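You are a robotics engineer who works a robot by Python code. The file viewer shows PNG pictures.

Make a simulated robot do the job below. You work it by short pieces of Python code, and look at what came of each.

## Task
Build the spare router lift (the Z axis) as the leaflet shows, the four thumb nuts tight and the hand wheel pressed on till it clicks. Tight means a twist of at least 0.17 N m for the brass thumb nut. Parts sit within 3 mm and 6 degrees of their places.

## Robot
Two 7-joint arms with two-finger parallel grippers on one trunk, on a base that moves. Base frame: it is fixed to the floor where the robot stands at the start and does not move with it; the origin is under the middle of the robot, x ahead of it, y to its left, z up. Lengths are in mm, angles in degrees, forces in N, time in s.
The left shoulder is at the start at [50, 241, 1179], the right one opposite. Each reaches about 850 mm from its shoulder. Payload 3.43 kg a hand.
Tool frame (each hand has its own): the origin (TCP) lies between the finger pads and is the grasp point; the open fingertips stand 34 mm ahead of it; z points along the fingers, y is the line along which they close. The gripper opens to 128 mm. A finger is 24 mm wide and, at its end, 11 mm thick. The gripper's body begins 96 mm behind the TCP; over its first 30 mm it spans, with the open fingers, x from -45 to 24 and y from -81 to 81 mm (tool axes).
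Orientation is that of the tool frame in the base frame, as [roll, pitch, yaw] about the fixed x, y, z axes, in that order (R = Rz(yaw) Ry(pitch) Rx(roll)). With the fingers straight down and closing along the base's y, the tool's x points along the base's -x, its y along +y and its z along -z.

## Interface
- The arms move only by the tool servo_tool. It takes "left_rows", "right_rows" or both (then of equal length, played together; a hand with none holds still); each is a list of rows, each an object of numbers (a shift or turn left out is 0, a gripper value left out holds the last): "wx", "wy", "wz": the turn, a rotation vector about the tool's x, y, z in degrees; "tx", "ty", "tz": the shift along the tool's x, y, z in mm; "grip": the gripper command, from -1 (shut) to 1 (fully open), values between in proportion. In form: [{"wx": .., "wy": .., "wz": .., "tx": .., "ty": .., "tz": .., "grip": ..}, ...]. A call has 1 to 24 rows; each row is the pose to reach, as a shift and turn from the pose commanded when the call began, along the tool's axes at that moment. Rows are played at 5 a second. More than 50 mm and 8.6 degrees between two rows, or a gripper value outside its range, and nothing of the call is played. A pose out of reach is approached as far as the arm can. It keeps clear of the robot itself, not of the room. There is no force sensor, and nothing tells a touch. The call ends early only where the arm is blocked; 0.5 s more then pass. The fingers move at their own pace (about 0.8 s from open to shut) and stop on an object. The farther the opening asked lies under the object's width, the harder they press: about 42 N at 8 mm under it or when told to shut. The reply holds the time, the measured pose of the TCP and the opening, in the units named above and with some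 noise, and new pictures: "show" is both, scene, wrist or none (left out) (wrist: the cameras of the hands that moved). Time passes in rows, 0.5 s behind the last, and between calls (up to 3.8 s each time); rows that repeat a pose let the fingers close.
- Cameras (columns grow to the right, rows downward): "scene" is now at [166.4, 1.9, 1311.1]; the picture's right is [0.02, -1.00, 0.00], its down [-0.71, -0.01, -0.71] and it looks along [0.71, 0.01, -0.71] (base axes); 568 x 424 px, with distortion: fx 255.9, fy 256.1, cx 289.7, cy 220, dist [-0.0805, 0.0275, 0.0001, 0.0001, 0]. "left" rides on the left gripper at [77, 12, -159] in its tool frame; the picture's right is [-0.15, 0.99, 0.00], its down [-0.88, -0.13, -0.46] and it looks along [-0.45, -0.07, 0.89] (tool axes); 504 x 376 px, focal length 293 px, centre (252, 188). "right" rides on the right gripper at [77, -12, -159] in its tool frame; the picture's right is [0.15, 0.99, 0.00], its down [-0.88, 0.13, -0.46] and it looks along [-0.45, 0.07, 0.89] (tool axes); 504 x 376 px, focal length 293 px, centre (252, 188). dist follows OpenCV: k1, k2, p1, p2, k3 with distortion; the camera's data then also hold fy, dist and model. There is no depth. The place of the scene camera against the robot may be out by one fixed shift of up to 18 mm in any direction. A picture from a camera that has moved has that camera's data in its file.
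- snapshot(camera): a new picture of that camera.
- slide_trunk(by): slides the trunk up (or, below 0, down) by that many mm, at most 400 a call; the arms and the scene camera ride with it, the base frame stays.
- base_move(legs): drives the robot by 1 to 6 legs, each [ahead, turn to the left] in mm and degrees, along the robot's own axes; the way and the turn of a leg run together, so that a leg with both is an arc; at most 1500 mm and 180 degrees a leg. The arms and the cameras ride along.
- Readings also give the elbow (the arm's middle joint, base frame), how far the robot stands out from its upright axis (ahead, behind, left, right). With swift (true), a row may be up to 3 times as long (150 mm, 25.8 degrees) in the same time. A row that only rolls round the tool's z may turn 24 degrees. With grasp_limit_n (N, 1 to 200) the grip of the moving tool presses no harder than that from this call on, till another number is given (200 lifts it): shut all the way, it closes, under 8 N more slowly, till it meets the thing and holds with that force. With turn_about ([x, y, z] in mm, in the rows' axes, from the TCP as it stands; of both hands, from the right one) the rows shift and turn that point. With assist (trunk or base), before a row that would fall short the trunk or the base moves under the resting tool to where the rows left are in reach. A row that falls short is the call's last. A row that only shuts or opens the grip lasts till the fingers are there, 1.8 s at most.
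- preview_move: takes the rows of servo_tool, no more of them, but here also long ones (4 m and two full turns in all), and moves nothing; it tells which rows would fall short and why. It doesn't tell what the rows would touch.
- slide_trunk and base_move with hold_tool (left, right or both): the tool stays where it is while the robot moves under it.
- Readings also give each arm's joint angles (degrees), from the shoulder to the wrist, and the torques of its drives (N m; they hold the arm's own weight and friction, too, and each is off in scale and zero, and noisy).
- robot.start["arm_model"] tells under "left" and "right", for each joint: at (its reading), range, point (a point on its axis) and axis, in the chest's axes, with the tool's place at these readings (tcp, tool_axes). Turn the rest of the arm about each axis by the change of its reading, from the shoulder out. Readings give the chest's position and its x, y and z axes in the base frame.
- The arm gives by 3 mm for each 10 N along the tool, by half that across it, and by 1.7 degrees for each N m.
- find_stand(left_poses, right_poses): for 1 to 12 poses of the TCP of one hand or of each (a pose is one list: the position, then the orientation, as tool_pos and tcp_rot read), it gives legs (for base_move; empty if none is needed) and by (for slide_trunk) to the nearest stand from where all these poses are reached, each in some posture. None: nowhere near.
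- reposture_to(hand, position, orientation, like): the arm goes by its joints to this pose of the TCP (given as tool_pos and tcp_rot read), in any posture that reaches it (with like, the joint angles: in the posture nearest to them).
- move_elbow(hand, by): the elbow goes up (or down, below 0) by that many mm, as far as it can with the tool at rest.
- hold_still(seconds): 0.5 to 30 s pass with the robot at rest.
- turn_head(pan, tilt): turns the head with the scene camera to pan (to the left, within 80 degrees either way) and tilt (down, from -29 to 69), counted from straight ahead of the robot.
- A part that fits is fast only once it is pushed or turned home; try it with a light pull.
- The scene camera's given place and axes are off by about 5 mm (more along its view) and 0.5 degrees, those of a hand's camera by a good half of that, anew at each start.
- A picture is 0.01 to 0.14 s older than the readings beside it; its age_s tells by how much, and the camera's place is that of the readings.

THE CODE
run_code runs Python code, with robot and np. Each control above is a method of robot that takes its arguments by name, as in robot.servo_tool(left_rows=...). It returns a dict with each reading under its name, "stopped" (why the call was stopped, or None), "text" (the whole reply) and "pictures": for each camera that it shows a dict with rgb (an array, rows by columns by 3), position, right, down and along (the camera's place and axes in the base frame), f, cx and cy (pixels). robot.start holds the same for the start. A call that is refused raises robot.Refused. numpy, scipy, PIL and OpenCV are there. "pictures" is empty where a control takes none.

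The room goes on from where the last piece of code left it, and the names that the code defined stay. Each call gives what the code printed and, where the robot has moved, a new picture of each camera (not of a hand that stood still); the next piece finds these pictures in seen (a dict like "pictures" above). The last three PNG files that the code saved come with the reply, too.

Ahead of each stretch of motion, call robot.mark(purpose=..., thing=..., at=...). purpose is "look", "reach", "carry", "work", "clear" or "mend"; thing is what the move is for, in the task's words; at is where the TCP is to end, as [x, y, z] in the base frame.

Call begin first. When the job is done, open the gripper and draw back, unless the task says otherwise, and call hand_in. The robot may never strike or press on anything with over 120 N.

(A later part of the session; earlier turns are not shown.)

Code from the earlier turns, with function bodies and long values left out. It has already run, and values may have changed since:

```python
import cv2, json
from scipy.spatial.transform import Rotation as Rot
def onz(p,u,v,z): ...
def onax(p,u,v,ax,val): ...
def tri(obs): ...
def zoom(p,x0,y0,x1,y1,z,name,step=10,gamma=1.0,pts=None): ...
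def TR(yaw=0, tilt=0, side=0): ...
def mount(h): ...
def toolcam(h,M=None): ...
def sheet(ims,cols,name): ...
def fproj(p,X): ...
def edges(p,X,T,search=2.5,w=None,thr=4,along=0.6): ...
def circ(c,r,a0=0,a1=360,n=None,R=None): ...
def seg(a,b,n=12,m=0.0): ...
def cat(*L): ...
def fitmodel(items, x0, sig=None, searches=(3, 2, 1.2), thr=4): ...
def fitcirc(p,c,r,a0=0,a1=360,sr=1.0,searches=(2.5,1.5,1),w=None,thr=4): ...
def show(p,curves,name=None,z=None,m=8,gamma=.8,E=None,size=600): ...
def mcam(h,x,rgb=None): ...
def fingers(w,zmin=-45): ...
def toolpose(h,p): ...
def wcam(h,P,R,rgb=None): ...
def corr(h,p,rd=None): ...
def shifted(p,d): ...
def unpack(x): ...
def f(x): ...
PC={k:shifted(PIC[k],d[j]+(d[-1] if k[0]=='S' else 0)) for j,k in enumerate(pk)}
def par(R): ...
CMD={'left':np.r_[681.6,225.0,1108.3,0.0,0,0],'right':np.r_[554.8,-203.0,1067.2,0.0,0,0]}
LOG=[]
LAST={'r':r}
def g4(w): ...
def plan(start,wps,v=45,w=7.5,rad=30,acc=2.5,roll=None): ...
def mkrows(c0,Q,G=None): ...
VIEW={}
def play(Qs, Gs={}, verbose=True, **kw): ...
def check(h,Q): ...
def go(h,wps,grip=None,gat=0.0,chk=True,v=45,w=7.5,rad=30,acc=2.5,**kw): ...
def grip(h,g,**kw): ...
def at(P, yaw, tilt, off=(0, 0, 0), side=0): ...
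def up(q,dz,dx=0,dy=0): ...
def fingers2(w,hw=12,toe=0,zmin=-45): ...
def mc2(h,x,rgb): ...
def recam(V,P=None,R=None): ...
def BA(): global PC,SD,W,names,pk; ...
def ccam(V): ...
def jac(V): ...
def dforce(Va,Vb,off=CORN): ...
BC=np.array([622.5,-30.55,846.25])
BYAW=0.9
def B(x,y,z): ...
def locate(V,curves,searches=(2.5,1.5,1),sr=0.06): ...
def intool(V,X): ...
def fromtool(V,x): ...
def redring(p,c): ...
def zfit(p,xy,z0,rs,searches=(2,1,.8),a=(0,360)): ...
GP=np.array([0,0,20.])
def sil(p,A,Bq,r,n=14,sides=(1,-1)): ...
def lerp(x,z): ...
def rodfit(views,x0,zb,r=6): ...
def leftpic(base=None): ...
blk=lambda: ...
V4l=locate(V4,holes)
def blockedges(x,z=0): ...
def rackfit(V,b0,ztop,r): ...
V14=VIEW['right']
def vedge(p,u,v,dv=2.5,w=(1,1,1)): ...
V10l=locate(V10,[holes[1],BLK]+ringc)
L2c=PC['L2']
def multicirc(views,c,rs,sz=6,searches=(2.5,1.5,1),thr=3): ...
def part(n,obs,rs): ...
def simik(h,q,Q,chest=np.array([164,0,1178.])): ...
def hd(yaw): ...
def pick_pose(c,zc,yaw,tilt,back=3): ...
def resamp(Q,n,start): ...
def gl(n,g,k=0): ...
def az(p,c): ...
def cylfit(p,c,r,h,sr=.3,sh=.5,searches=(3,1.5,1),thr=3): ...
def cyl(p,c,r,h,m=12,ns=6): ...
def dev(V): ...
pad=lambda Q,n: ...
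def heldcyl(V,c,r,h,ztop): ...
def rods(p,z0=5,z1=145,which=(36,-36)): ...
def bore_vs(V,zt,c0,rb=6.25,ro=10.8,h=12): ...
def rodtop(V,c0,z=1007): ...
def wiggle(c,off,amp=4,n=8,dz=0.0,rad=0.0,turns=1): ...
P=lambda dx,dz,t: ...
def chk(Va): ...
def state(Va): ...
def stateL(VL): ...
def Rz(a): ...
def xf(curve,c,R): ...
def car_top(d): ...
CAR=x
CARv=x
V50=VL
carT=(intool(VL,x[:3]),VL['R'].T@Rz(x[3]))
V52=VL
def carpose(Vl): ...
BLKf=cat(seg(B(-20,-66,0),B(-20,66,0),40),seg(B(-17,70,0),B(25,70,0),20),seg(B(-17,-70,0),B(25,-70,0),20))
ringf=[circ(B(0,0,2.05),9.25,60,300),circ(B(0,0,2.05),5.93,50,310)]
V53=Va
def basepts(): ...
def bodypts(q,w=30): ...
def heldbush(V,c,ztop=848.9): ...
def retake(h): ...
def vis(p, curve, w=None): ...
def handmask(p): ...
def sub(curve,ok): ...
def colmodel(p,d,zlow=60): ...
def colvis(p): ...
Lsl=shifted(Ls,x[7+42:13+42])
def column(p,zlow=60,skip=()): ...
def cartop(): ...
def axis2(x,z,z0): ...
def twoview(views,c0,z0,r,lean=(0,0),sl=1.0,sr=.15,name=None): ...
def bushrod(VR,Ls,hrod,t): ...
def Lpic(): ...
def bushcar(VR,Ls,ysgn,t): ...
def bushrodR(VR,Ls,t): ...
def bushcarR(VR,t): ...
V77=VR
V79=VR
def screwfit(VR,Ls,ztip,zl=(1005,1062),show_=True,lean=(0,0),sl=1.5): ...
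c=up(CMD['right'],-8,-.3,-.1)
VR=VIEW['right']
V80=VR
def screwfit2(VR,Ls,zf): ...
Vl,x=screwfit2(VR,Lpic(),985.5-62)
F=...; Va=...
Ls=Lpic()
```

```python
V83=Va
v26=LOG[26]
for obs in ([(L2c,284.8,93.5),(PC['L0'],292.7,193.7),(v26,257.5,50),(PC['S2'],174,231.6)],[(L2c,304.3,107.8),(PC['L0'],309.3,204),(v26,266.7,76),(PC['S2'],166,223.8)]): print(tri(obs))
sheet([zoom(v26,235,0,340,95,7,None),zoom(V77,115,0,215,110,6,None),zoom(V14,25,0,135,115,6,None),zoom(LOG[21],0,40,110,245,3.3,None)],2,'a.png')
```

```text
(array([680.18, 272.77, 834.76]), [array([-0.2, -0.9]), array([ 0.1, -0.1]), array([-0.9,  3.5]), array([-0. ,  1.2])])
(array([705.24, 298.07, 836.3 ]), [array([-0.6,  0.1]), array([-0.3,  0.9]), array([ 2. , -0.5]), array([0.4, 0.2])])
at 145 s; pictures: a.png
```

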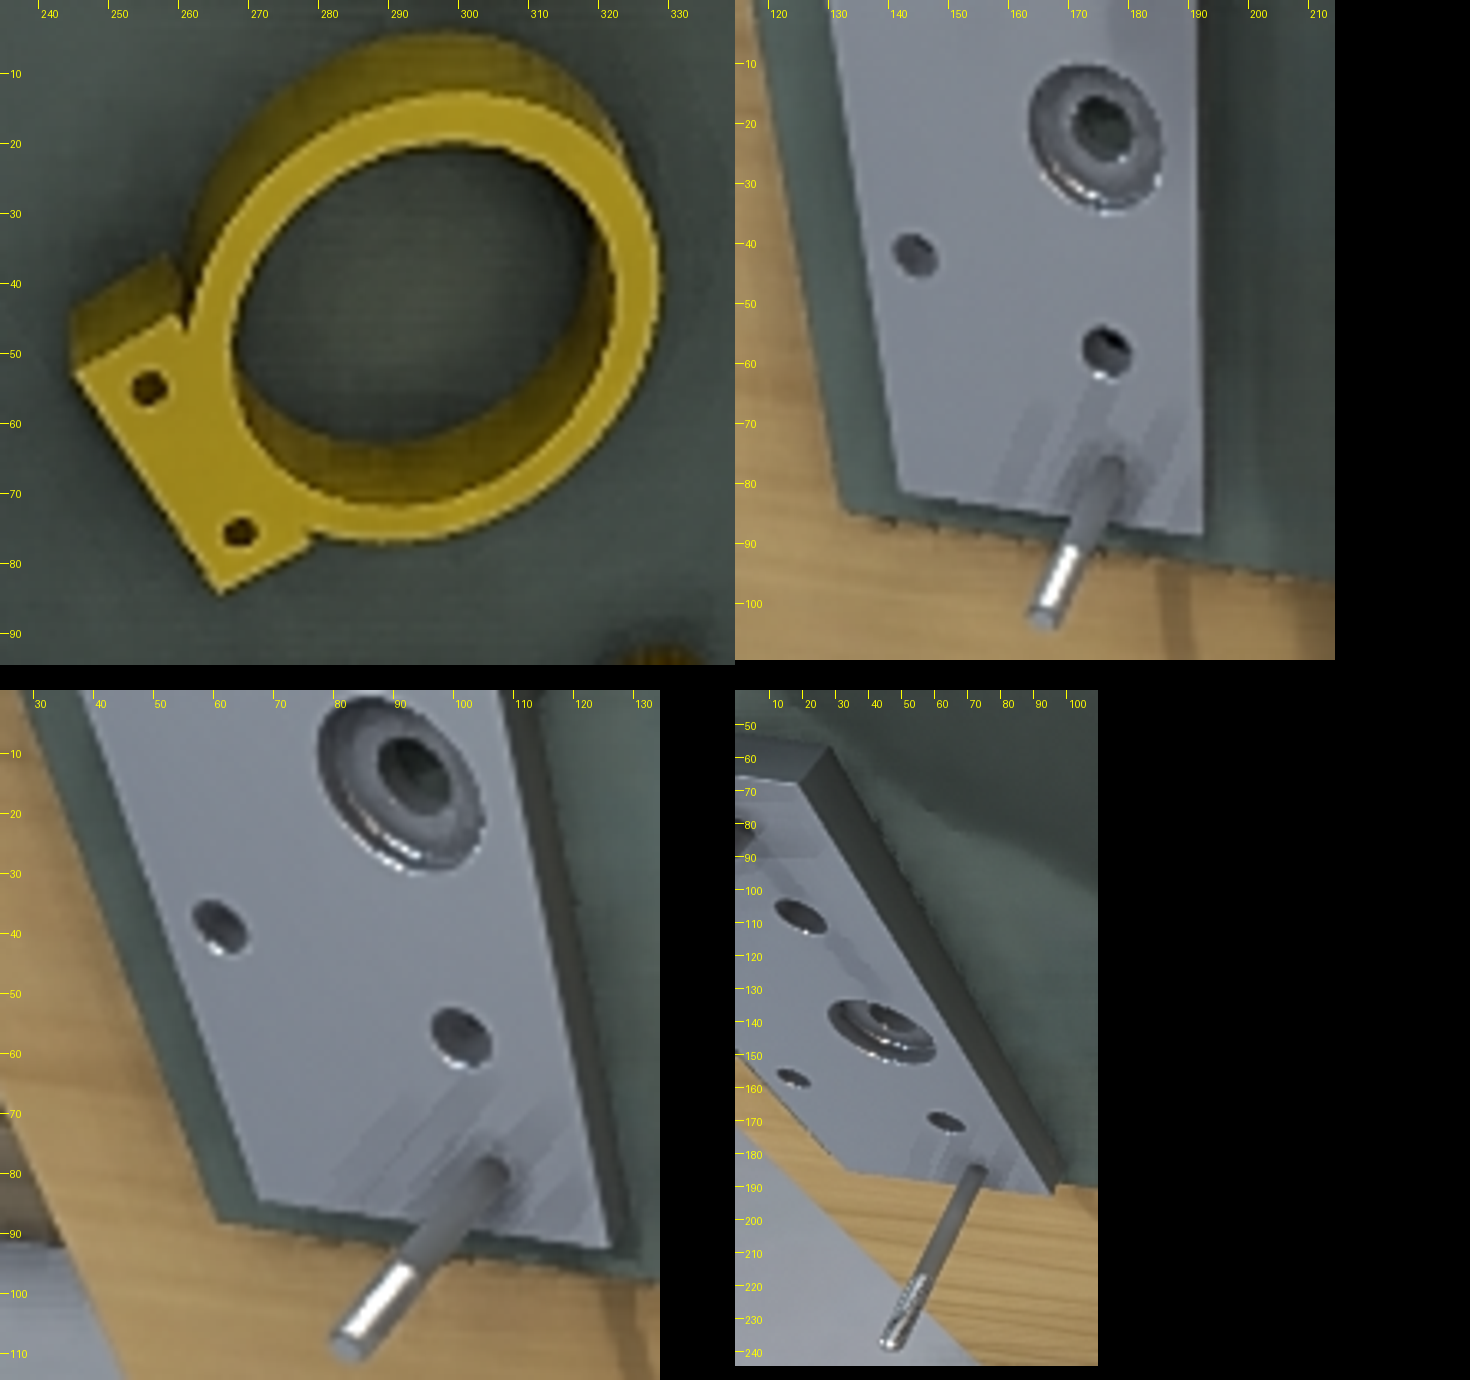

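```python
def clamp_top(d):  # origin between the pin holes, local x from ring to lug (as +x of the base when fitted)
    xc,ro,ri,xb,hw,rh=d
    return cat(circ([0,18,0],rh,n=14),circ([0,-18,0],rh,n=14),circ([xc,0,0],ro,50,310,n=40),circ([xc,0,0],ri,n=48),seg([xb,-hw,0],[xb,hw,0],16,.05),seg([xb,hw,0],[-8,hw,0],6,.1),seg([xb,-hw,0],[-8,-hw,0],6,.1))
h1,e=tri([(L2c,284.8,93.5),(PC['L0'],292.7,193.7),(v26,255.4,54.6)]);h2,e2=tri([(L2c,304.3,107.8),(PC['L0'],309.3,204),(v26,268.5,75)]);print(h1,h2,e,e2)
d=h2-h1;yw=np.degrees(np.arctan2(d[1],d[0]))-90;c=(h1+h2)/2;print(yw,Rz(yw).T@(onz(L2c,315,71.5,c[2])-c))
items=[(p,lambda x:xf(clamp_top(x[4:10]),x[:3],Rz(x[3]))) for p in (L2c,PC['L0'],v26)]
x,i=fitmodel(items,[*c,yw,-45,41,32.5,10,28,3.3],[5,5,3,3,5,3,3,3,3,1],(4,2.5,1.5,1));print(x,i['mad']);CLP=x
ims=[show(v26,[items[2][1](x)],size=600)]
def plate_top(d):  # origin at the bearing pocket, local x towards the stud holes
    xf_,xb_,hl_,sx,sy,rs=d
    return cat(circ([0,36,0],4.25,n=14),circ([0,-36,0],4.25,n=14),circ([sx,sy,0],rs,n=12),circ([sx,-sy,0],rs,n=12),circ([0,0,0],11.3,n=24),seg([xf_,-hl_,0],[xf_,hl_,0],24,.05),seg([xb_,-hl_,0],[xb_,hl_,0],24,.05),seg([xf_,hl_,0],[xb_,hl_,0],10,.1),seg([xf_,-hl_,0],[xb_,-hl_,0],10,.1))
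v21=LOG[21]
a,e=tri([(V77,176,57.7),(V14,101,57),(v21,63,170)]);b,e2=tri([(V77,174.3,22),(V14,91,15),(v21,43.5,142)]);s,e3=tri([(V77,144.2,41.6),(V14,60.8,38.5),(v21,17,156.6)]);print(a,b,s,e,e2,e3)
yw=np.degrees(np.arctan2(*(a-b)[1::-1]))-90;print(yw,Rz(yw).T@(s-b))
for obs in ([(V77,192,88.3),(V14,126,92),(v21,96,191.5)],[(V77,141.6,81),(V14,67,84)],[(V77,165.3,102.7),(V14,82,108.3),(v21,46.5,237)]):
    X,e=tri(obs);print(Rz(yw).T@(X-b),e)
print(Rz(yw).T@(onz(v21,18.5,67.3,b[2])-b))
sheet(ims,1,'a.png')
```

```text
[681.82 272.56 833.52] [706.15 299.13 832.8 ] [array([-0.3,  0.2]), array([0. , 0.4]), array([ 0.6, -0.6])] [array([-0.2,  0.1]), array([-0. ,  0.3]), array([ 0.4, -0.4])]
-42.48052873473101 [-47.39  -0.86   0.  ]
[694.49 286.17 834.11 -42.38 -45.74  41.85  33.97   9.95  27.88   3.15] 0.14
[ 846.95 -429.73  822.25] [ 810.78 -430.34  821.64] [ 835.25 -462.85  822.37] [array([-0.1, -0.1]), array([-0.1, -0.1]), array([0.4, 0.1])] [array([-0.4, -0.3]), array([-0.2, -0.2]), array([0.9, 0.4])] [array([-0.2, -0.1]), array([ 0.1, -0.1]), array([0.3, 0.2])]
-89.03732810915184 [32.92 23.92  0.74]
[-16.63  71.17  -1.19] [array([-0.1,  0. ]), array([ 0. , -0.1]), array([0.1, 0.1])]
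[41.13 68.88  2.63] [array([0., 0.]), array([-0., -0.])]
[ 0.47 59.17 55.19] [array([-0.4, -0.4]), array([0.1, 0.2]), array([0.4, 0.2])]
[-17.22 -69.77   0.  ]
at 145 s; pictures: a.png
```

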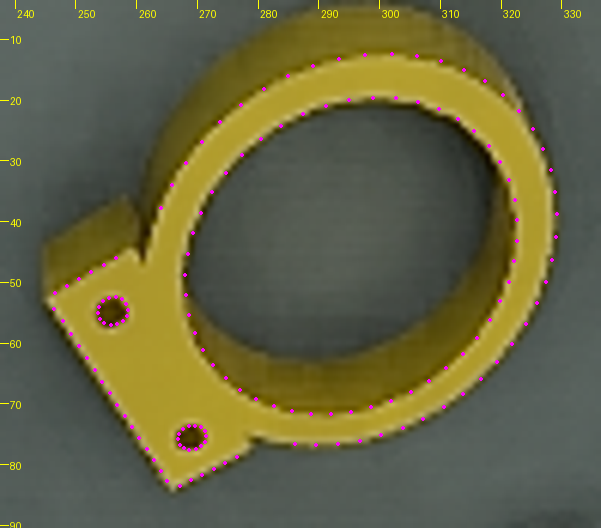

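```python
chest=np.array([164,0,1179.])
rc=CLP[:3]+Rz(CLP[3])@[CLP[4],0,-12];print(rc)
qLn=VIEW['left']['q']
for yaw,tilt in [(-42.4,10),(-30,10),(-20,10),(-20,20),(-15,10),(137.6,-10)]:
    g=at(rc,yaw,tilt,[0,0,28]);Q=plan(CMD['left'],[up(g,60),g]);o=simik('left',qLn,Q)
    print(yaw,tilt,o[-1][0].round(0),round(o[-1][1],1),max(x[2][1] for x in o).round(0),check('left',Q))
pc=np.array([810.8,-430.3,822.])+Rz(-89)@[12.5,0,0]
for yaw,tilt,side in [(-179,0,0),(-179,-12,0),(1,0,0),(1,12,0),(1,20,0),(-89,0,-15)]:
    g=at(pc+[0,0,-6],yaw,tilt,[0,0,32],side);Q=plan(CMD['right'],[up(CMD['right'],70,-20),up(g,80),g]);o=simik('right',V83['q'],Q)
    print('plate',yaw,tilt,o[-1][0].round(0),round(o[-1][1],1),o[-1][2].round(0),check('right',Q))
```

```text
[660.7  317.   822.11]
left hand would fall short: row 4, 5, 6, 7, 8 (row 4: joint 7 at its end (1 is at the shoulder); short by 37.0 mm and 4.0 degrees; another posture of the arm reaches the last pose; with assist the robot looks for a place from which the rows are in reach)
-42.4 10 [ 114.   52. -142.  103.  -90.   45. -171.] 22.5 499.0 False
-30 10 [  96.   59. -115.   98.  -92.   60. -171.] 0.0 504.0 True
-20 10 [  80.   61.  -94.   99. -101.   69. -160.] 0.0 506.0 True
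-20 20 [  76.   68.  -93.  108. -108.   58. -156.] 0.0 525.0 True
-15 10 [  80.   61.  -94.  100. -102.   69. -154.] 0.0 505.0 True
137.6 -10 [ 80.  61. -94.  96. -95.  68.  -7.] 0.0 506.0 True
right hand would fall short: row 21, 22, 23, 24 (row 21: the arm is stretched; short by 10.0 mm and 3.0 degrees; no clear posture reaches the last pose from here; it does with the base 100.0 mm ahead and 0.0 to the left; it does with the tool turned by [1.0, -30.0, 0.0] degrees about the base axes; with assist the robot looks for a place from which the rows are in reach)
plate -179 0 [  82.   22. -105.    8.  -73.   76.  -16.] 15.4 [ 505. -339. 1131.] False
plate -179 -12 [  86.   39. -108.   40.  -76.   62.   -2.] 0.0 [ 465. -422. 1154.] True
right hand would fall short: row 13, 14, 15, 16, 17 (row 13: joint 7 at its end (1 is at the shoulder); short by 19.0 mm and 1.0 degrees; no clear posture reaches the last pose from here; it does with the base 100.0 mm ahead and 0.0 to the left; it does with the tool turned by [1.0, -30.0, 0.0] degrees about the base axes; with assist the robot looks for a place from which the rows are in reach)
plate 1 0 [  83.   36.  -99.   40.  -90.   71. -171.] 35.1 [ 474. -408. 1144.] False
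right hand would fall short: row 14, 15, 16, 17 (row 14: joint 7 at its end (1 is at the shoulder); short by 14.0 mm and 0.0 degrees; another posture of the arm reaches the last pose; with assist the robot looks for a place from which the rows are in reach)
plate 1 12 [  83.   44.  -98.   50.  -90.   63. -171.] 13.2 [ 450. -440. 1145.] False
plate 1 20 [  82.   49.  -99.   58.  -90.   55. -171.] 1.8 [ 428. -464. 1145.] True
right hand would fall short: row 13, 14, 15, 16, 17, 18 (row 13: the arm is stretched; short by 8.0 mm and 1.0 degrees; no clear posture reaches the last pose from here; it does with the base 200.0 mm ahead and 0.0 to the left; with assist the robot looks for a place from which the rows are in reach)
plate -89 0 [  82.   20. -107.    8.  -76.   80. -104.] 54.4 [ 508. -330. 1132.] False
at 145 s; pictures: scene
```

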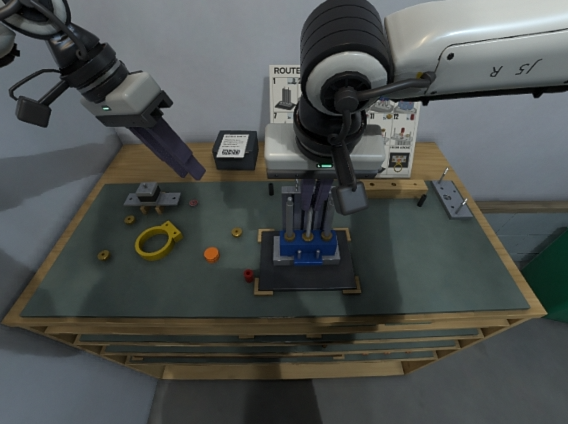

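```python
c=CMD['right']
robot.mark(purpose='clear',thing='lead screw',at=list(up(c,55,-20)[:3]))
grip('right',g4(17),verbose=False)
gP=at(np.r_[pc[:2],815.5]+hd(-179)*5,-179,-12,[-12,0,34])
gK=at(np.r_[rc[:2],818],-18,4,[0,0,34])
QR=plan(c,[up(c,65,-20),[640,-250,1070,-60,8,0],np.r_[up(gP,110,-20)[:3],-160,-10,0],up(gP,45)],rad=[30,90,60],acc=2.5,w=8.2)
QL=plan(CMD['left'],[up(gK,90),up(gK,35)],rad=50,acc=3)
o=simik('left',qLn,np.vstack([QL,gK]));print(o[-1],max(x[2][1] for x in o),len(QR))
assert check('right',np.vstack([QR,gP])) and check('left',np.vstack([QL,gK]))
robot.mark(purpose='reach',thing='clamp (left hand) and top plate (right hand)',at=list(gK[:3]))
play({'right':QR,'left':QL},{'right':gl(len(QR),g4(78),10),'left':gl(len(QL),g4(100),1)},grasp_limit_n=200)
print(LAST['r']['stands out']);VL=VIEW['left'];VR=VIEW['right']
```

```text
(array([  81.33,   56.49,  -94.48,   93.88,  -97.09,   74.92, -159.54]), np.float64(0.0006947018260015802), array([ 399.38,  488.63, 1148.17])) 493.04871114169737 26
right #85 t 152.2 cmd [ 810.69 -442.8   896.25 -179.    -12.      0.  ] dev [-0.39  0.7  -0.65] [-1.55 -0.9  -0.47] [ 0.04  0.19 -0.33] w 77.6 
   q [  90.6   39.1 -107.2   40.   -76.    67.8   -1.8] tau [14.98 -0.11  4.09 -1.13 -0.12 -0.41  0.  ] elb [467.5, -423.1, 1172.2] chest [164.5, 0.5, 1178.7]
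left #86 t 152.2 cmd [658.45 317.73 886.92 -18.     4.     0.  ] dev [-2.95 -0.53  0.68] [-2.03  0.32  2.14] [-0.01 -0.12  0.02] w 100.0 
   q [  85.2   57.9  -93.5   96.1  -94.7   79.1 -159.3] tau [10.93  0.82  9.46 -0.11 -0.06 -0.05 -0.06] elb [395.5, 490.6, 1162.9] chest [164.5, 0.5, 1178.7]
[709.0, 280.0, 556.0, 508.0]
at 152 s; pictures: scene, right, left
```

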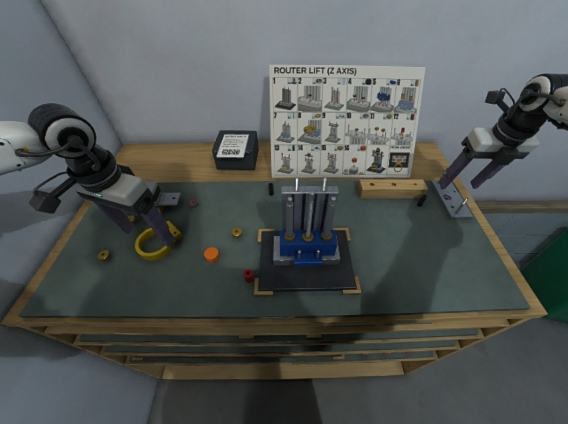

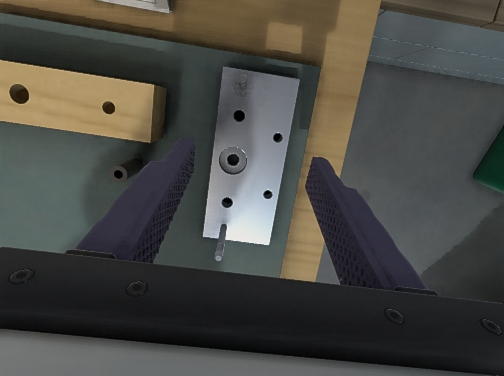

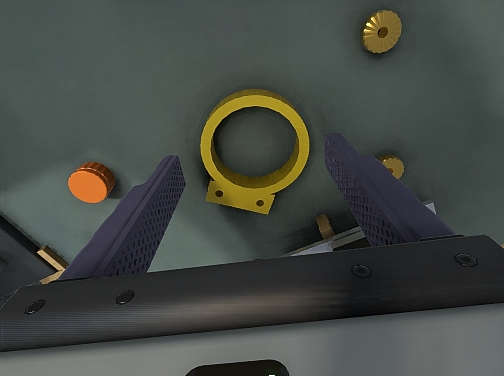

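```python
V85=VR;V86=VL
x,i=fitmodel([(VL,lambda x:xf(clamp_top(x[4:10]),x[:3],Rz(x[3])))],CLP,[5,5,2,3,1,.5,.5,1,1,.5],(4,2.5,1.5,1));print(x,i['mad'],i['sd'][:4]);CLv=x
y,i=fitmodel([(VR,lambda x:xf(plate_top(x[4:10]),x[:3],Rz(x[3])))],[810.8,-430.3,822.3,-89,-17,42,70,33,25,3.4],[5,5,2,3,2,2,2,1,.3,.5],(4,2.5,1.5,1));print(y,i['mad'],i['sd'][:4]);PLv=y
print('floor hole',fitcirc(VR,PLv[:3]-[0,0,5],5),zfit(VR,PLv[:2],817,[(5,None)]))
sheet([show(VL,[xf(clamp_top(x[4:]),x[:3],Rz(x[3]))],size=750),show(VR,[xf(plate_top(y[4:]),y[:3],Rz(y[3]))],size=750,m=20)],2,'a.png')
```

```text
[694.84 287.46 832.43 -42.24 -45.72  41.9   34.18   9.92  27.96   3.28] 0.11 [0.41 0.24 0.72 0.07]
[ 810.11 -428.86  824.51  -89.29  -16.93   41.82   69.8    32.93   24.02    3.66] 0.13 [0.08 0.06 0.44 0.05]
floor hole (array([ 810.15, -428.85,  819.51]), np.float64(4.865519115323627), {'mad': 0.1, 'n': 48, 'sd': array([0.05, 0.05, 0.04]), 'E': [(array([[233.55, 153.64],
       [232.77, 153.63],
       [232.  , 153.64],
       [231.25, 153.78],
       [230.59, 154.19],
       [229.94, 154.53],
       [229.22, 154.79],
       [228.56, 155.18],
       [228.05, 155.74],
       [227.55, 156.33],
       [227.17, 157.  ],
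       [226.88, 157.72],
       [226.72, 158.48],
       [226.69, 159.26],
       [226.82, 160.02],
       [227.14, 160.72],
       [227.43, 161.4 ],
       [227.59, 162.15],
       [227.85, 162.9 ],
       [228.36, 163.5 ],
       [229.01, 163.93],
       [229.7 , 164.27],
       [230.38, 164.59],
       [231.05, 164.95],
       [231.78, 165.25],
       [232.55, 165.34],
       [233.33, 165.34],
       [234.11, 165.23],
       [234.84, 164.95],
       [235.52, 164.58],
       [236.12, 164.12],
       [236.64, 163.56],
       [237.09, 162.98],
       [237.49, 162.37],
       [237.85, 161.74],
       [238.26, 161.1 ],
       [238.47, 160.37],
       [238.53, 159.62],
       [238.53, 158.85],
       [238.5 , 158.08],
       [238.34, 157.3 ],
       [237.92, 156.62],
       [237.38, 156.05],
       [236.85, 155.5 ],
       [236.3 , 154.97],
       [235.74, 154.43],
       [235.09, 153.96],
       [234.35, 153.68]]), array([[-0.16,  0.99],
       [-0.03,  1.  ],
       [ 0.1 ,  1.  ],
       [ 0.23,  0.97],
       [ 0.35,  0.94],
       [ 0.47,  0.88],
       [ 0.59,  0.81],
       [ 0.69,  0.73],
       [ 0.78,  0.63],
       [ 0.85,  0.52],
       [ 0.92,  0.4 ],
       [ 0.96,  0.28],
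       [ 0.99,  0.15],
       [ 1.  ,  0.01],
       [ 0.99, -0.12],
       [ 0.97, -0.25],
       [ 0.93, -0.37],
       [ 0.87, -0.49],
       [ 0.8 , -0.6 ],
       [ 0.72, -0.7 ],
       [ 0.62, -0.78],
       [ 0.52, -0.86],
       [ 0.4 , -0.92],
       [ 0.28, -0.96],
       [ 0.16, -0.99],
       [ 0.03, -1.  ],
       [-0.1 , -1.  ],
       [-0.23, -0.97],
       [-0.35, -0.94],
       [-0.47, -0.88],
       [-0.58, -0.81],
       [-0.68, -0.73],
       [-0.77, -0.63],
       [-0.85, -0.53],
       [-0.91, -0.41],
       [-0.96, -0.28],
       [-0.99, -0.16],
       [-1.  , -0.02],
       [-0.99,  0.11],
       [-0.97,  0.24],
       [-0.93,  0.36],
       [-0.88,  0.48],
       [-0.81,  0.59],
       [-0.72,  0.69],
       [-0.63,  0.78],
       [-0.52,  0.85],
       [-0.41,  0.91],
       [-0.29,  0.96]]), array([ True,  True,  True,  True,  True,  True,  True,  True,  True,  True,  True,  True,  True,  True,  True,  True,  True,  True,  True,  True,  True,
        True,  True,  True,  True,  True,  True,  True,  True,  True,  True,  True,  True,  True,  True,  True,  True,  True,  True,  True,  True,  True,
        True,  True,  True,  True,  True,  True]))]}) (np.float64(819.0922376515522), 0.16)
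at 152 s; pictures: a.png
```

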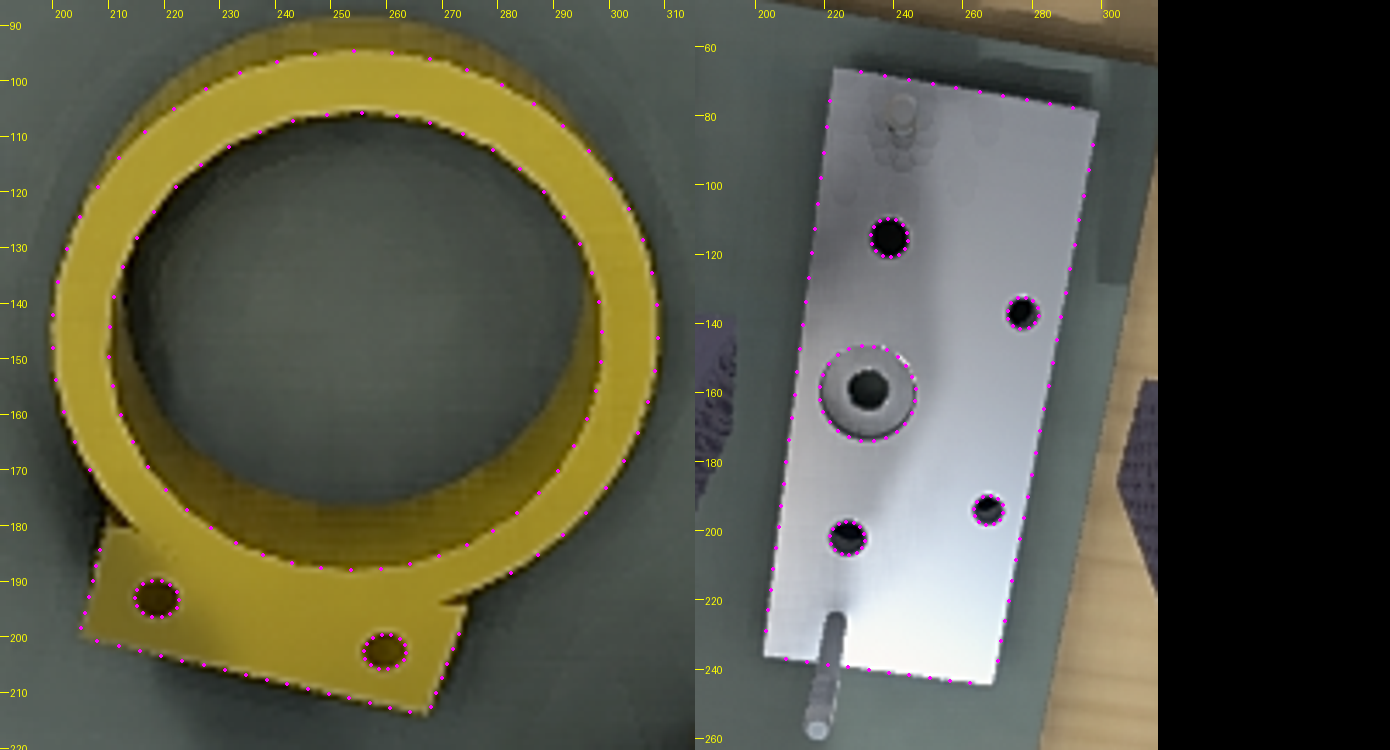

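```python
rc=CLv[:3]+Rz(CLv[3])@[CLv[4],0,0]-dev(VL)
gK=at(np.r_[rc[:2],816.5],-18,4,[0,0,34])
pc=PLv[:3]+Rz(PLv[3])@[12.45,0,0]-dev(VR)
pyaw=PLv[3]-90-(par(VR['R'])[0]-CMD['right'][3])
gP=at(np.r_[pc[:2],pc[2]-10]+hd(pyaw)*9,pyaw,-12,[-12,0,34]);print(gP,pyaw)
QR=plan(CMD['right'],[gP],v=18,acc=1.5);QL=plan(CMD['left'],[gK],v=16,acc=1.5);n=max(len(QR),len(QL))
assert check('right',QR)
play({'right':pad(QR,n+2),'left':pad(QL,n+2)},{'right':gl(n+2,-1,n+1),'left':gl(n+2,-1,n+1)})
VL=VIEW['left'];VR=VIEW['right']
def fitpart(V,curve,c,R,free_tilt=False,searches=(3,1.5,1)):
    ok=vis(V,xf(curve,c,R));cv=sub(curve,ok)
    rot=lambda x:Rot.from_rotvec(np.radians(x[3:6])).as_matrix()@R
    st=1.5 if free_tilt else .01
    x,i=fitmodel([(V,lambda x:xf(cv,x[:3],rot(x)))],np.r_[c,0,0,0],[4,4,3,st,st,3],searches)
    print('part',x[:3],x[3:],'mad',i['mad'],i['n'],'sd',i['sd']);return x[:3],rot(x),xf(cv,x[:3],rot(x))
CLM=clamp_top([-45.72,41.9,34.18,9.92,27.96,3.28]);PLM=plate_top([-16.95,41.9,69.9,33,24,3.66])
c,R,cv=fitpart(VL,CLM,CLv[:3],Rz(CLv[3]));clT=(intool(VL,c),VL['R'].T@R);print(clT[0])
c2,R2_,cv2_=fitpart(VR,PLM,PLv[:3],Rz(PLv[3]));plT=(intool(VR,c2),VR['R'].T@R2_);print(plT[0])
sheet([show(VL,[cv],size=700),show(VR,[cv2_],size=700,m=20)],2,'a.png')
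```

```text
[ 806.91 -441.27  850.82 -179.33  -12.      0.  ] -179.33163174816207
right #87 t 154.7 cmd [ 806.91 -441.27  850.82 -179.33  -12.      0.  ] dev [-1.11  0.07 -1.42] [-1.78 -0.39  0.62] [ 0.09  0.14 -0.18] w 58.8 
   q [  85.7   38.3 -106.9   38.9  -76.1   63.3   -1.7] tau [15.16 -0.27  4.3  -0.85 -0.12 -0.56  0.  ] elb [466.1, -415.7, 1153.5] chest [164.5, 0.4, 1178.7]
left #88 t 154.7 cmd [661.21 319.04 850.42 -18.     4.     0.  ] dev [0.39 1.36 0.98] [0.21 1.21 0.17] [-0.03 -0.13  0.06] w 82.4 
   q [  81.3   56.4  -94.7   93.   -96.8   74.7 -160.3] tau [11.47  1.31  9.68  0.29 -0.02 -0.1  -0.06] elb [400.2, 488.2, 1150.6] chest [164.5, 0.4, 1178.7]
part [696.23 289.19 832.2 ] [ 0.    0.   -0.33] mad 0.11 129 sd [0.06 0.04 0.09 0.01 0.01 0.07]
[-41.29 -18.88  21.61]
part [ 809.53 -428.7   824.38] [ 0.   -0.   -0.04] mad 0.14 121 sd [0.04 0.03 0.13 0.01 0.01 0.04]
[ -1.21 -12.59  26.4 ]
at 155 s; pictures: scene, right, left, a.png
```

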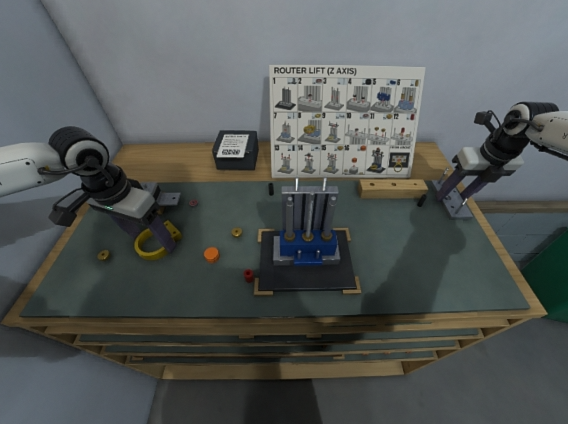

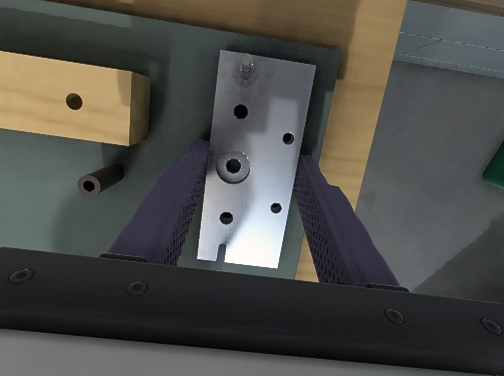

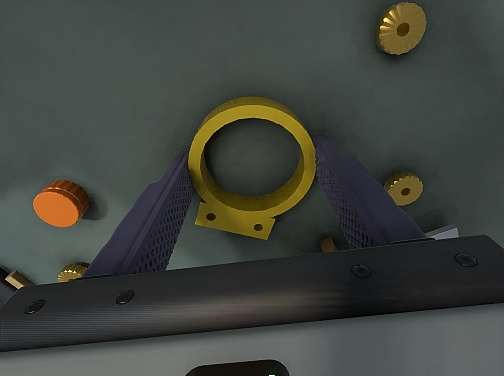

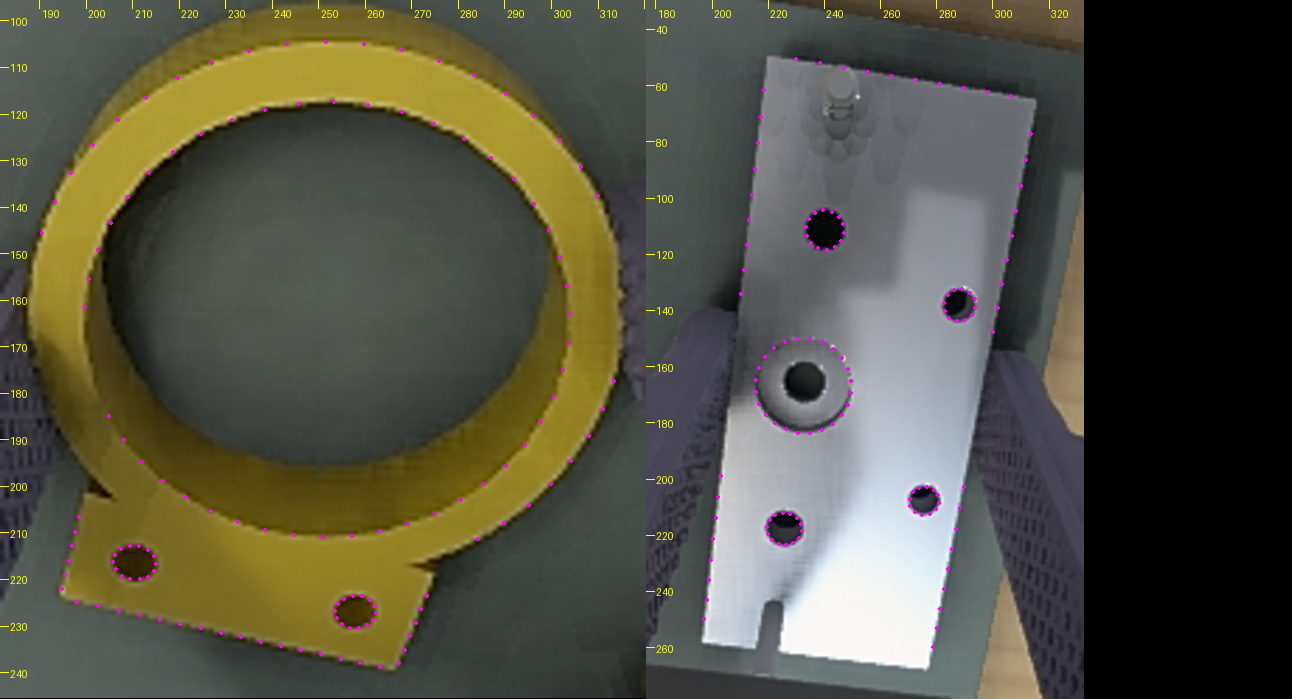

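```python
def toolfor(T,c,R,near=None):
    Rt=R@T[1].T;a=par(Rt)
    if near is not None: a[0]=near+(a[0]-near+180)%360-180
    return np.r_[np.array(c)-Rt@T[0],a]
qh=toolfor(clT,B(-30.5+1,-0.9,89),Rz(BYAW));print(qh)
robot.mark(purpose='carry',thing='clamp onto the carriage pins',at=list(up(qh,-45)[:3]))
c=CMD['left']
go('left',[up(c,95,-10,-10),up(qh,20,-22,70),up(qh,12,-3),qh],rad=[45,45,8],acc=3)
VL=VIEW['left'];V89=VL
```

```text
[546.4  -33.2  954.04  25.44   3.87   0.06]
left #89 t 158.0 cmd [546.4  -33.2  954.04  25.44   3.87   0.06] dev [-1.1   0.3   0.46] [-0.96 -0.07 -1.55] [ 0.04 -0.05 -0.04] w 82.4 
   q [ 92.8   7.5 -91.1 100.  -90.7  90.6 -62.1] tau [12.29  1.17 10.05 -0.17 -0.13  0.03 -0.08] elb [525.1, 264.1, 1194.8] chest [165.1, 0.0, 1180.4]
at 158 s; pictures: scene, left
```

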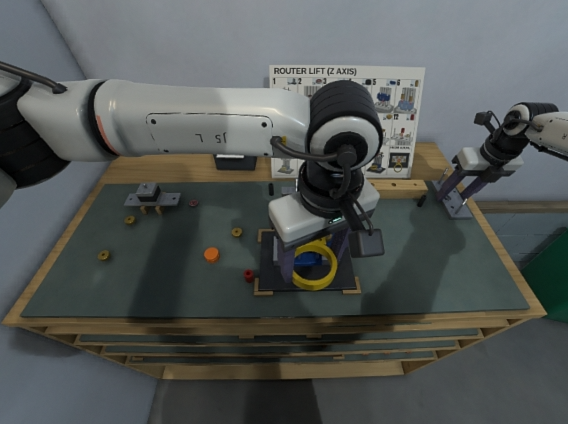

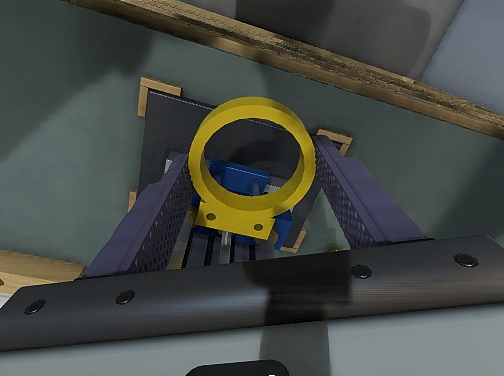

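```python
V55l=locate(LOG[55],[basepts()],sr=.06)
# ledge and pins in the carriage's own frame, from the picture taken while it was held
Vh=V50;Rc=Rz(CARv[3]);c0=CARv[:3]
def ledge(d): return cat(seg([d[0],-d[1]+2,d[2]],[d[0],d[1]-2,d[2]],20),seg([22,d[1],d[2]],[d[0]-2,d[1],d[2]],8),seg([22,-d[1],d[2]],[d[0]-2,-d[1],d[2]],8))
V51=LOG[51];c1=fromtool(V51,carT[0]);R1=V51['R']@carT[1]
L2f=L2c
items=[(Vh,lambda x:xf(ledge(x),c0,Rc)),(V51,lambda x:xf(ledge(x),c1,R1)),(Lsl,lambda x:xf(ledge(x),B(-.28,-.16,52),Rz(BYAW+180-.25)))]
x,i=fitmodel(items,[42,28,-30],[3,1,3]);print(x,i['mad'],i['sd']);LED=x
pins=lambda p,c,R,x:cat(*[sil(p,c+R@[x[0],s*x[1],-24],c+R@[x[0],s*x[1],-9],x[2],8) for s in(1,-1)])
items=[(Vh,lambda x:pins(Vh,c0,Rc,x)),(V51,lambda x:pins(V51,c1,R1,x)),(Lsl,lambda x:pins(Lsl,B(-.28,-.16,52),Rz(BYAW+180-.25),x))]
x,i=fitmodel(items,[30.4,18,3],[2,.5,.5],(2,1.2,1));print(x,i['mad'],i['sd']);PIN=x
cc=B(-.28,-.16,52);Rcar=Rz(BYAW+180-.25)
sheet([show(VL,[xf(ledge(LED),cc,Rcar),pins(VL,cc,Rcar,PIN),xf(car_top(CAR[4:9]),cc,Rcar)],size=900,gamma=.55),zoom(VL,195,150,295,215,9,None,gamma=.5)],2,'a.png')
```

```text
locate [-0.4  -0.01  0.8  -0.02  0.    0.05] mad 0.14 n 52 sd [0.25 0.28 0.21]
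[ 40.3   27.49 -27.5 ] 0.2 [0.05 0.06 0.16]
[29.76 18.05  3.03] 0.2 [0.07 0.04 0.03]
at 158 s; pictures: a.png
```

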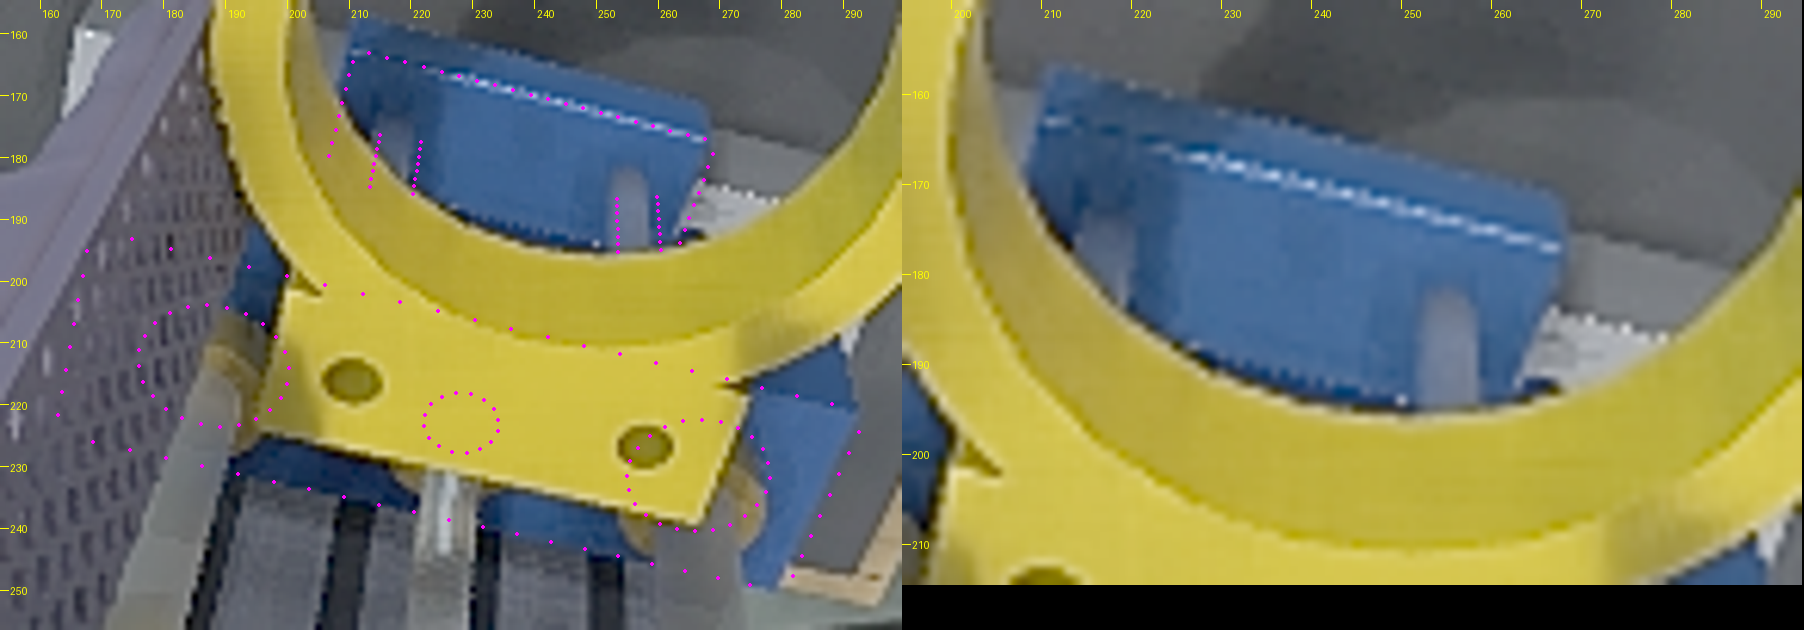

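```python
V52l=locate(V52,[BLKf]+ringf,sr=.08);V53l=locate(V53,[BLKf]+ringf,sr=.08)
def bplate(d): return cat(seg(B(d[0],-68,d[3]),B(d[0],68,d[3]),30),seg(B(-45,d[1],d[3]),B(35,d[1],d[3]),20),seg(B(-45,d[2],d[3]),B(35,d[2],d[3]),20))
d0=[-76,100,-100,-24]
print([Rz(-BYAW)@(tri([(L2c,117,9.5),(V53l,326,14),(V4l,436.5,40)])[0]-BC)])
vs_=[V53l,V52l,L2c,V4l,V55l,V10l]
items=[(p,(lambda x,ok=vis(p,bplate(d0)):sub(bplate(x),ok))) for p in vs_]
x,i=fitmodel(items,d0,[5,3,3,3],(4,2.5,1.5,1));print(x,i['mad'],i['sd']);BPL=x
def yellow(p):
    a=p['rgb'].astype(float);m=((a[...,0]+a[...,1])/2-a[...,2]>35).astype(np.uint8);return cv2.dilate(m,np.ones((5,5),np.uint8))>0
def free(p,cv,m=None):
    ok=vis(p,cv);iu=np.clip(fproj(p,cv[0]).round().astype(int),0,[503,375])
    if m is not None: ok&=~m[iu[:,1],iu[:,0]]
    return sub(cv,ok)
def clampstate(V):
    m=yellow(V)
    cv=cat(xf(ledge(LED),cc,Rcar),xf(cat(seg([18,-54,0],[18,54,0],40),seg([-18,-54,0],[-18,54,0],40),seg([-16,-55.9,0],[16,-55.9,0],14)),cc,Rcar),*[sil(V,cc+Rcar@[PIN[0],s*18,-25],cc+Rcar@[PIN[0],s*18,-10],3,12) for s in(1,-1)])
    cv=free(V,cv,m);bp=free(V,bplate(BPL),m)
    Vl=locate(V,[cv,bp],sr=.07)
    c,R,cv2_=fitpart(Vl,CLM,fromtool(Vl,clT[0]),Vl['R']@clT[1],True,(2,1,.8))
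    for s in(1,-1): print('hole bottom - pin top',c+R@[0,18*s,-20]-(cc+Rcar@[PIN[0],-18*s,-5]))
    print('lean',np.degrees(R[:2,2]),'slip',intool(Vl,c)-clT[0])
    show(Vl,[cv,bp,cv2_],'a.png',size=1100,gamma=.55)
clampstate(VL)
```

```text
locate [ 0.29 -0.33  0.28 -0.04 -0.    0.02] mad 0.12 n 140 sd [0.52 0.53 0.38]
locate [-1.92  0.61  0.26 -0.02  0.02  0.05] mad 0.11 n 141 sd [0.49 0.51 0.35]
[array([-72.82,  99.46, -25.04])]
[-74.05  99.49 -99.28 -22.6 ] 0.21 [0.03 0.06 0.06 0.13]
locate [-0.55  1.33  0.31 -0.09 -0.04  0.06] mad 0.26 n 130 sd [0.3  0.25 0.21]
part [591.53 -30.59 934.97] [0.08 0.22 0.07] mad 0.13 130 sd [0.08 0.05 0.12 0.17 0.15 0.08]
hole bottom - pin top [-1.14  0.43 21.7 ]
hole bottom - pin top [-0.88  0.43 21.74]
lean [0.2  0.07] slip [-0.    0.02  0.07]
at 158 s; pictures: a.png
```

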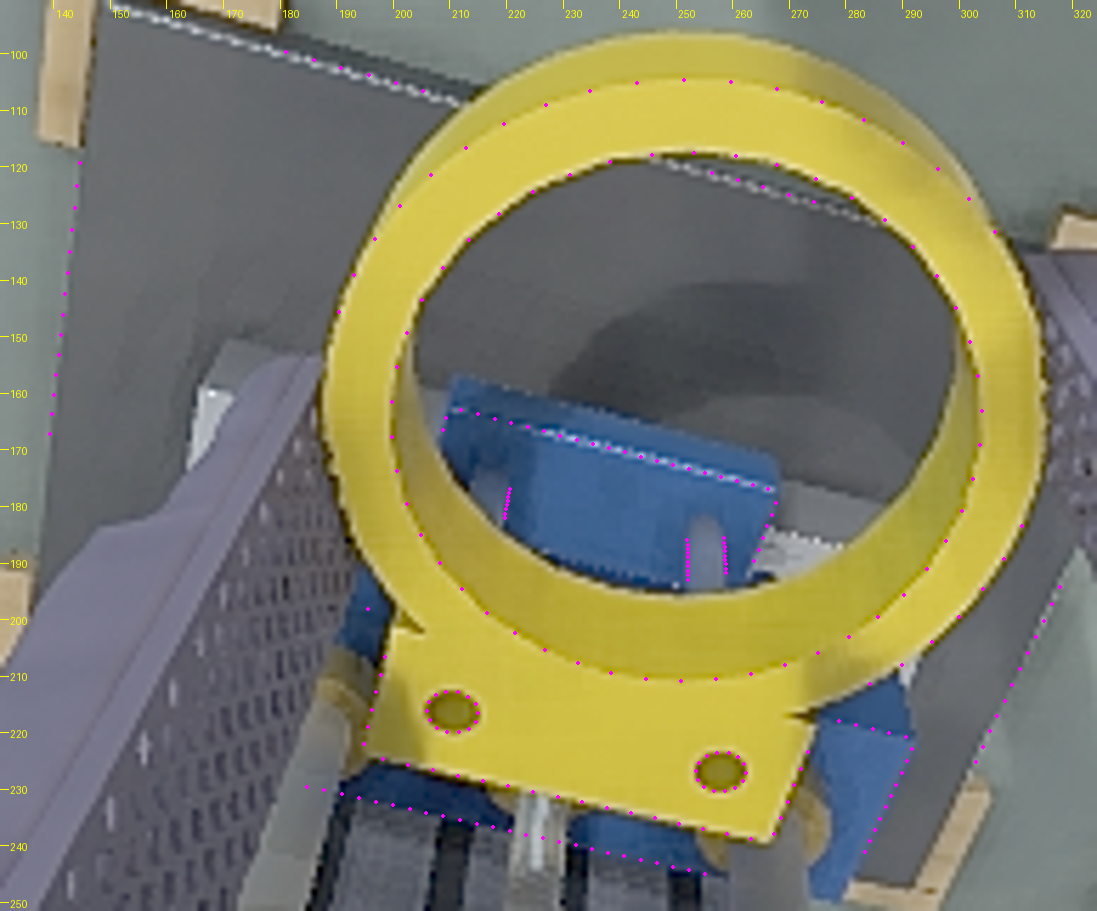

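```python
def adj(c,off,d=(0,0,0),dyaw=0,dtilt=0,dside=0):
    X=c[:3]+TR(*c[3:])@np.array(off,float)
    return at(X+np.array(d,float),c[3]+dyaw,c[4]+dtilt,off,c[5]+dside)
c=adj(CMD['left'],clT[0],[.9,-.4,-8],-.35)
go('left',[c,up(c,-11.5)],v=8,acc=1.5,rad=3);VL=VIEW['left'];V90=VL;clampstate(VL)
```

```text
left #90 t 159.1 cmd [547.3  -33.32 934.54  25.09   3.87   0.06] dev [-2.6  -0.28 -0.94] [-1.33 -0.44 -0.79] [-0.12  0.02 -0.05] w 82.4 
   q [ 91.    7.3 -92.9  99.9 -92.9  88.9 -62.3] tau [12.49  0.52  9.67 -0.13 -0.15  0.04 -0.02] elb [523.1, 261.1, 1186.8] chest [165.1, 0.0, 1180.4]
locate [-1.68  0.38  1.22  0.01  0.06 -0.02] mad 0.2 n 75 sd [0.27 0.35 0.21]
part [590.1  -32.4  915.94] [0.12 0.18 0.06] mad 0.12 130 sd [0.08 0.05 0.12 0.17 0.15 0.08]
hole bottom - pin top [-2.37 -1.31  2.72]
hole bottom - pin top [-2.49 -1.32  2.66]
lean [ 0.2  -0.09] slip [0.   0.02 0.05]
at 159 s; pictures: scene, left, a.png
```

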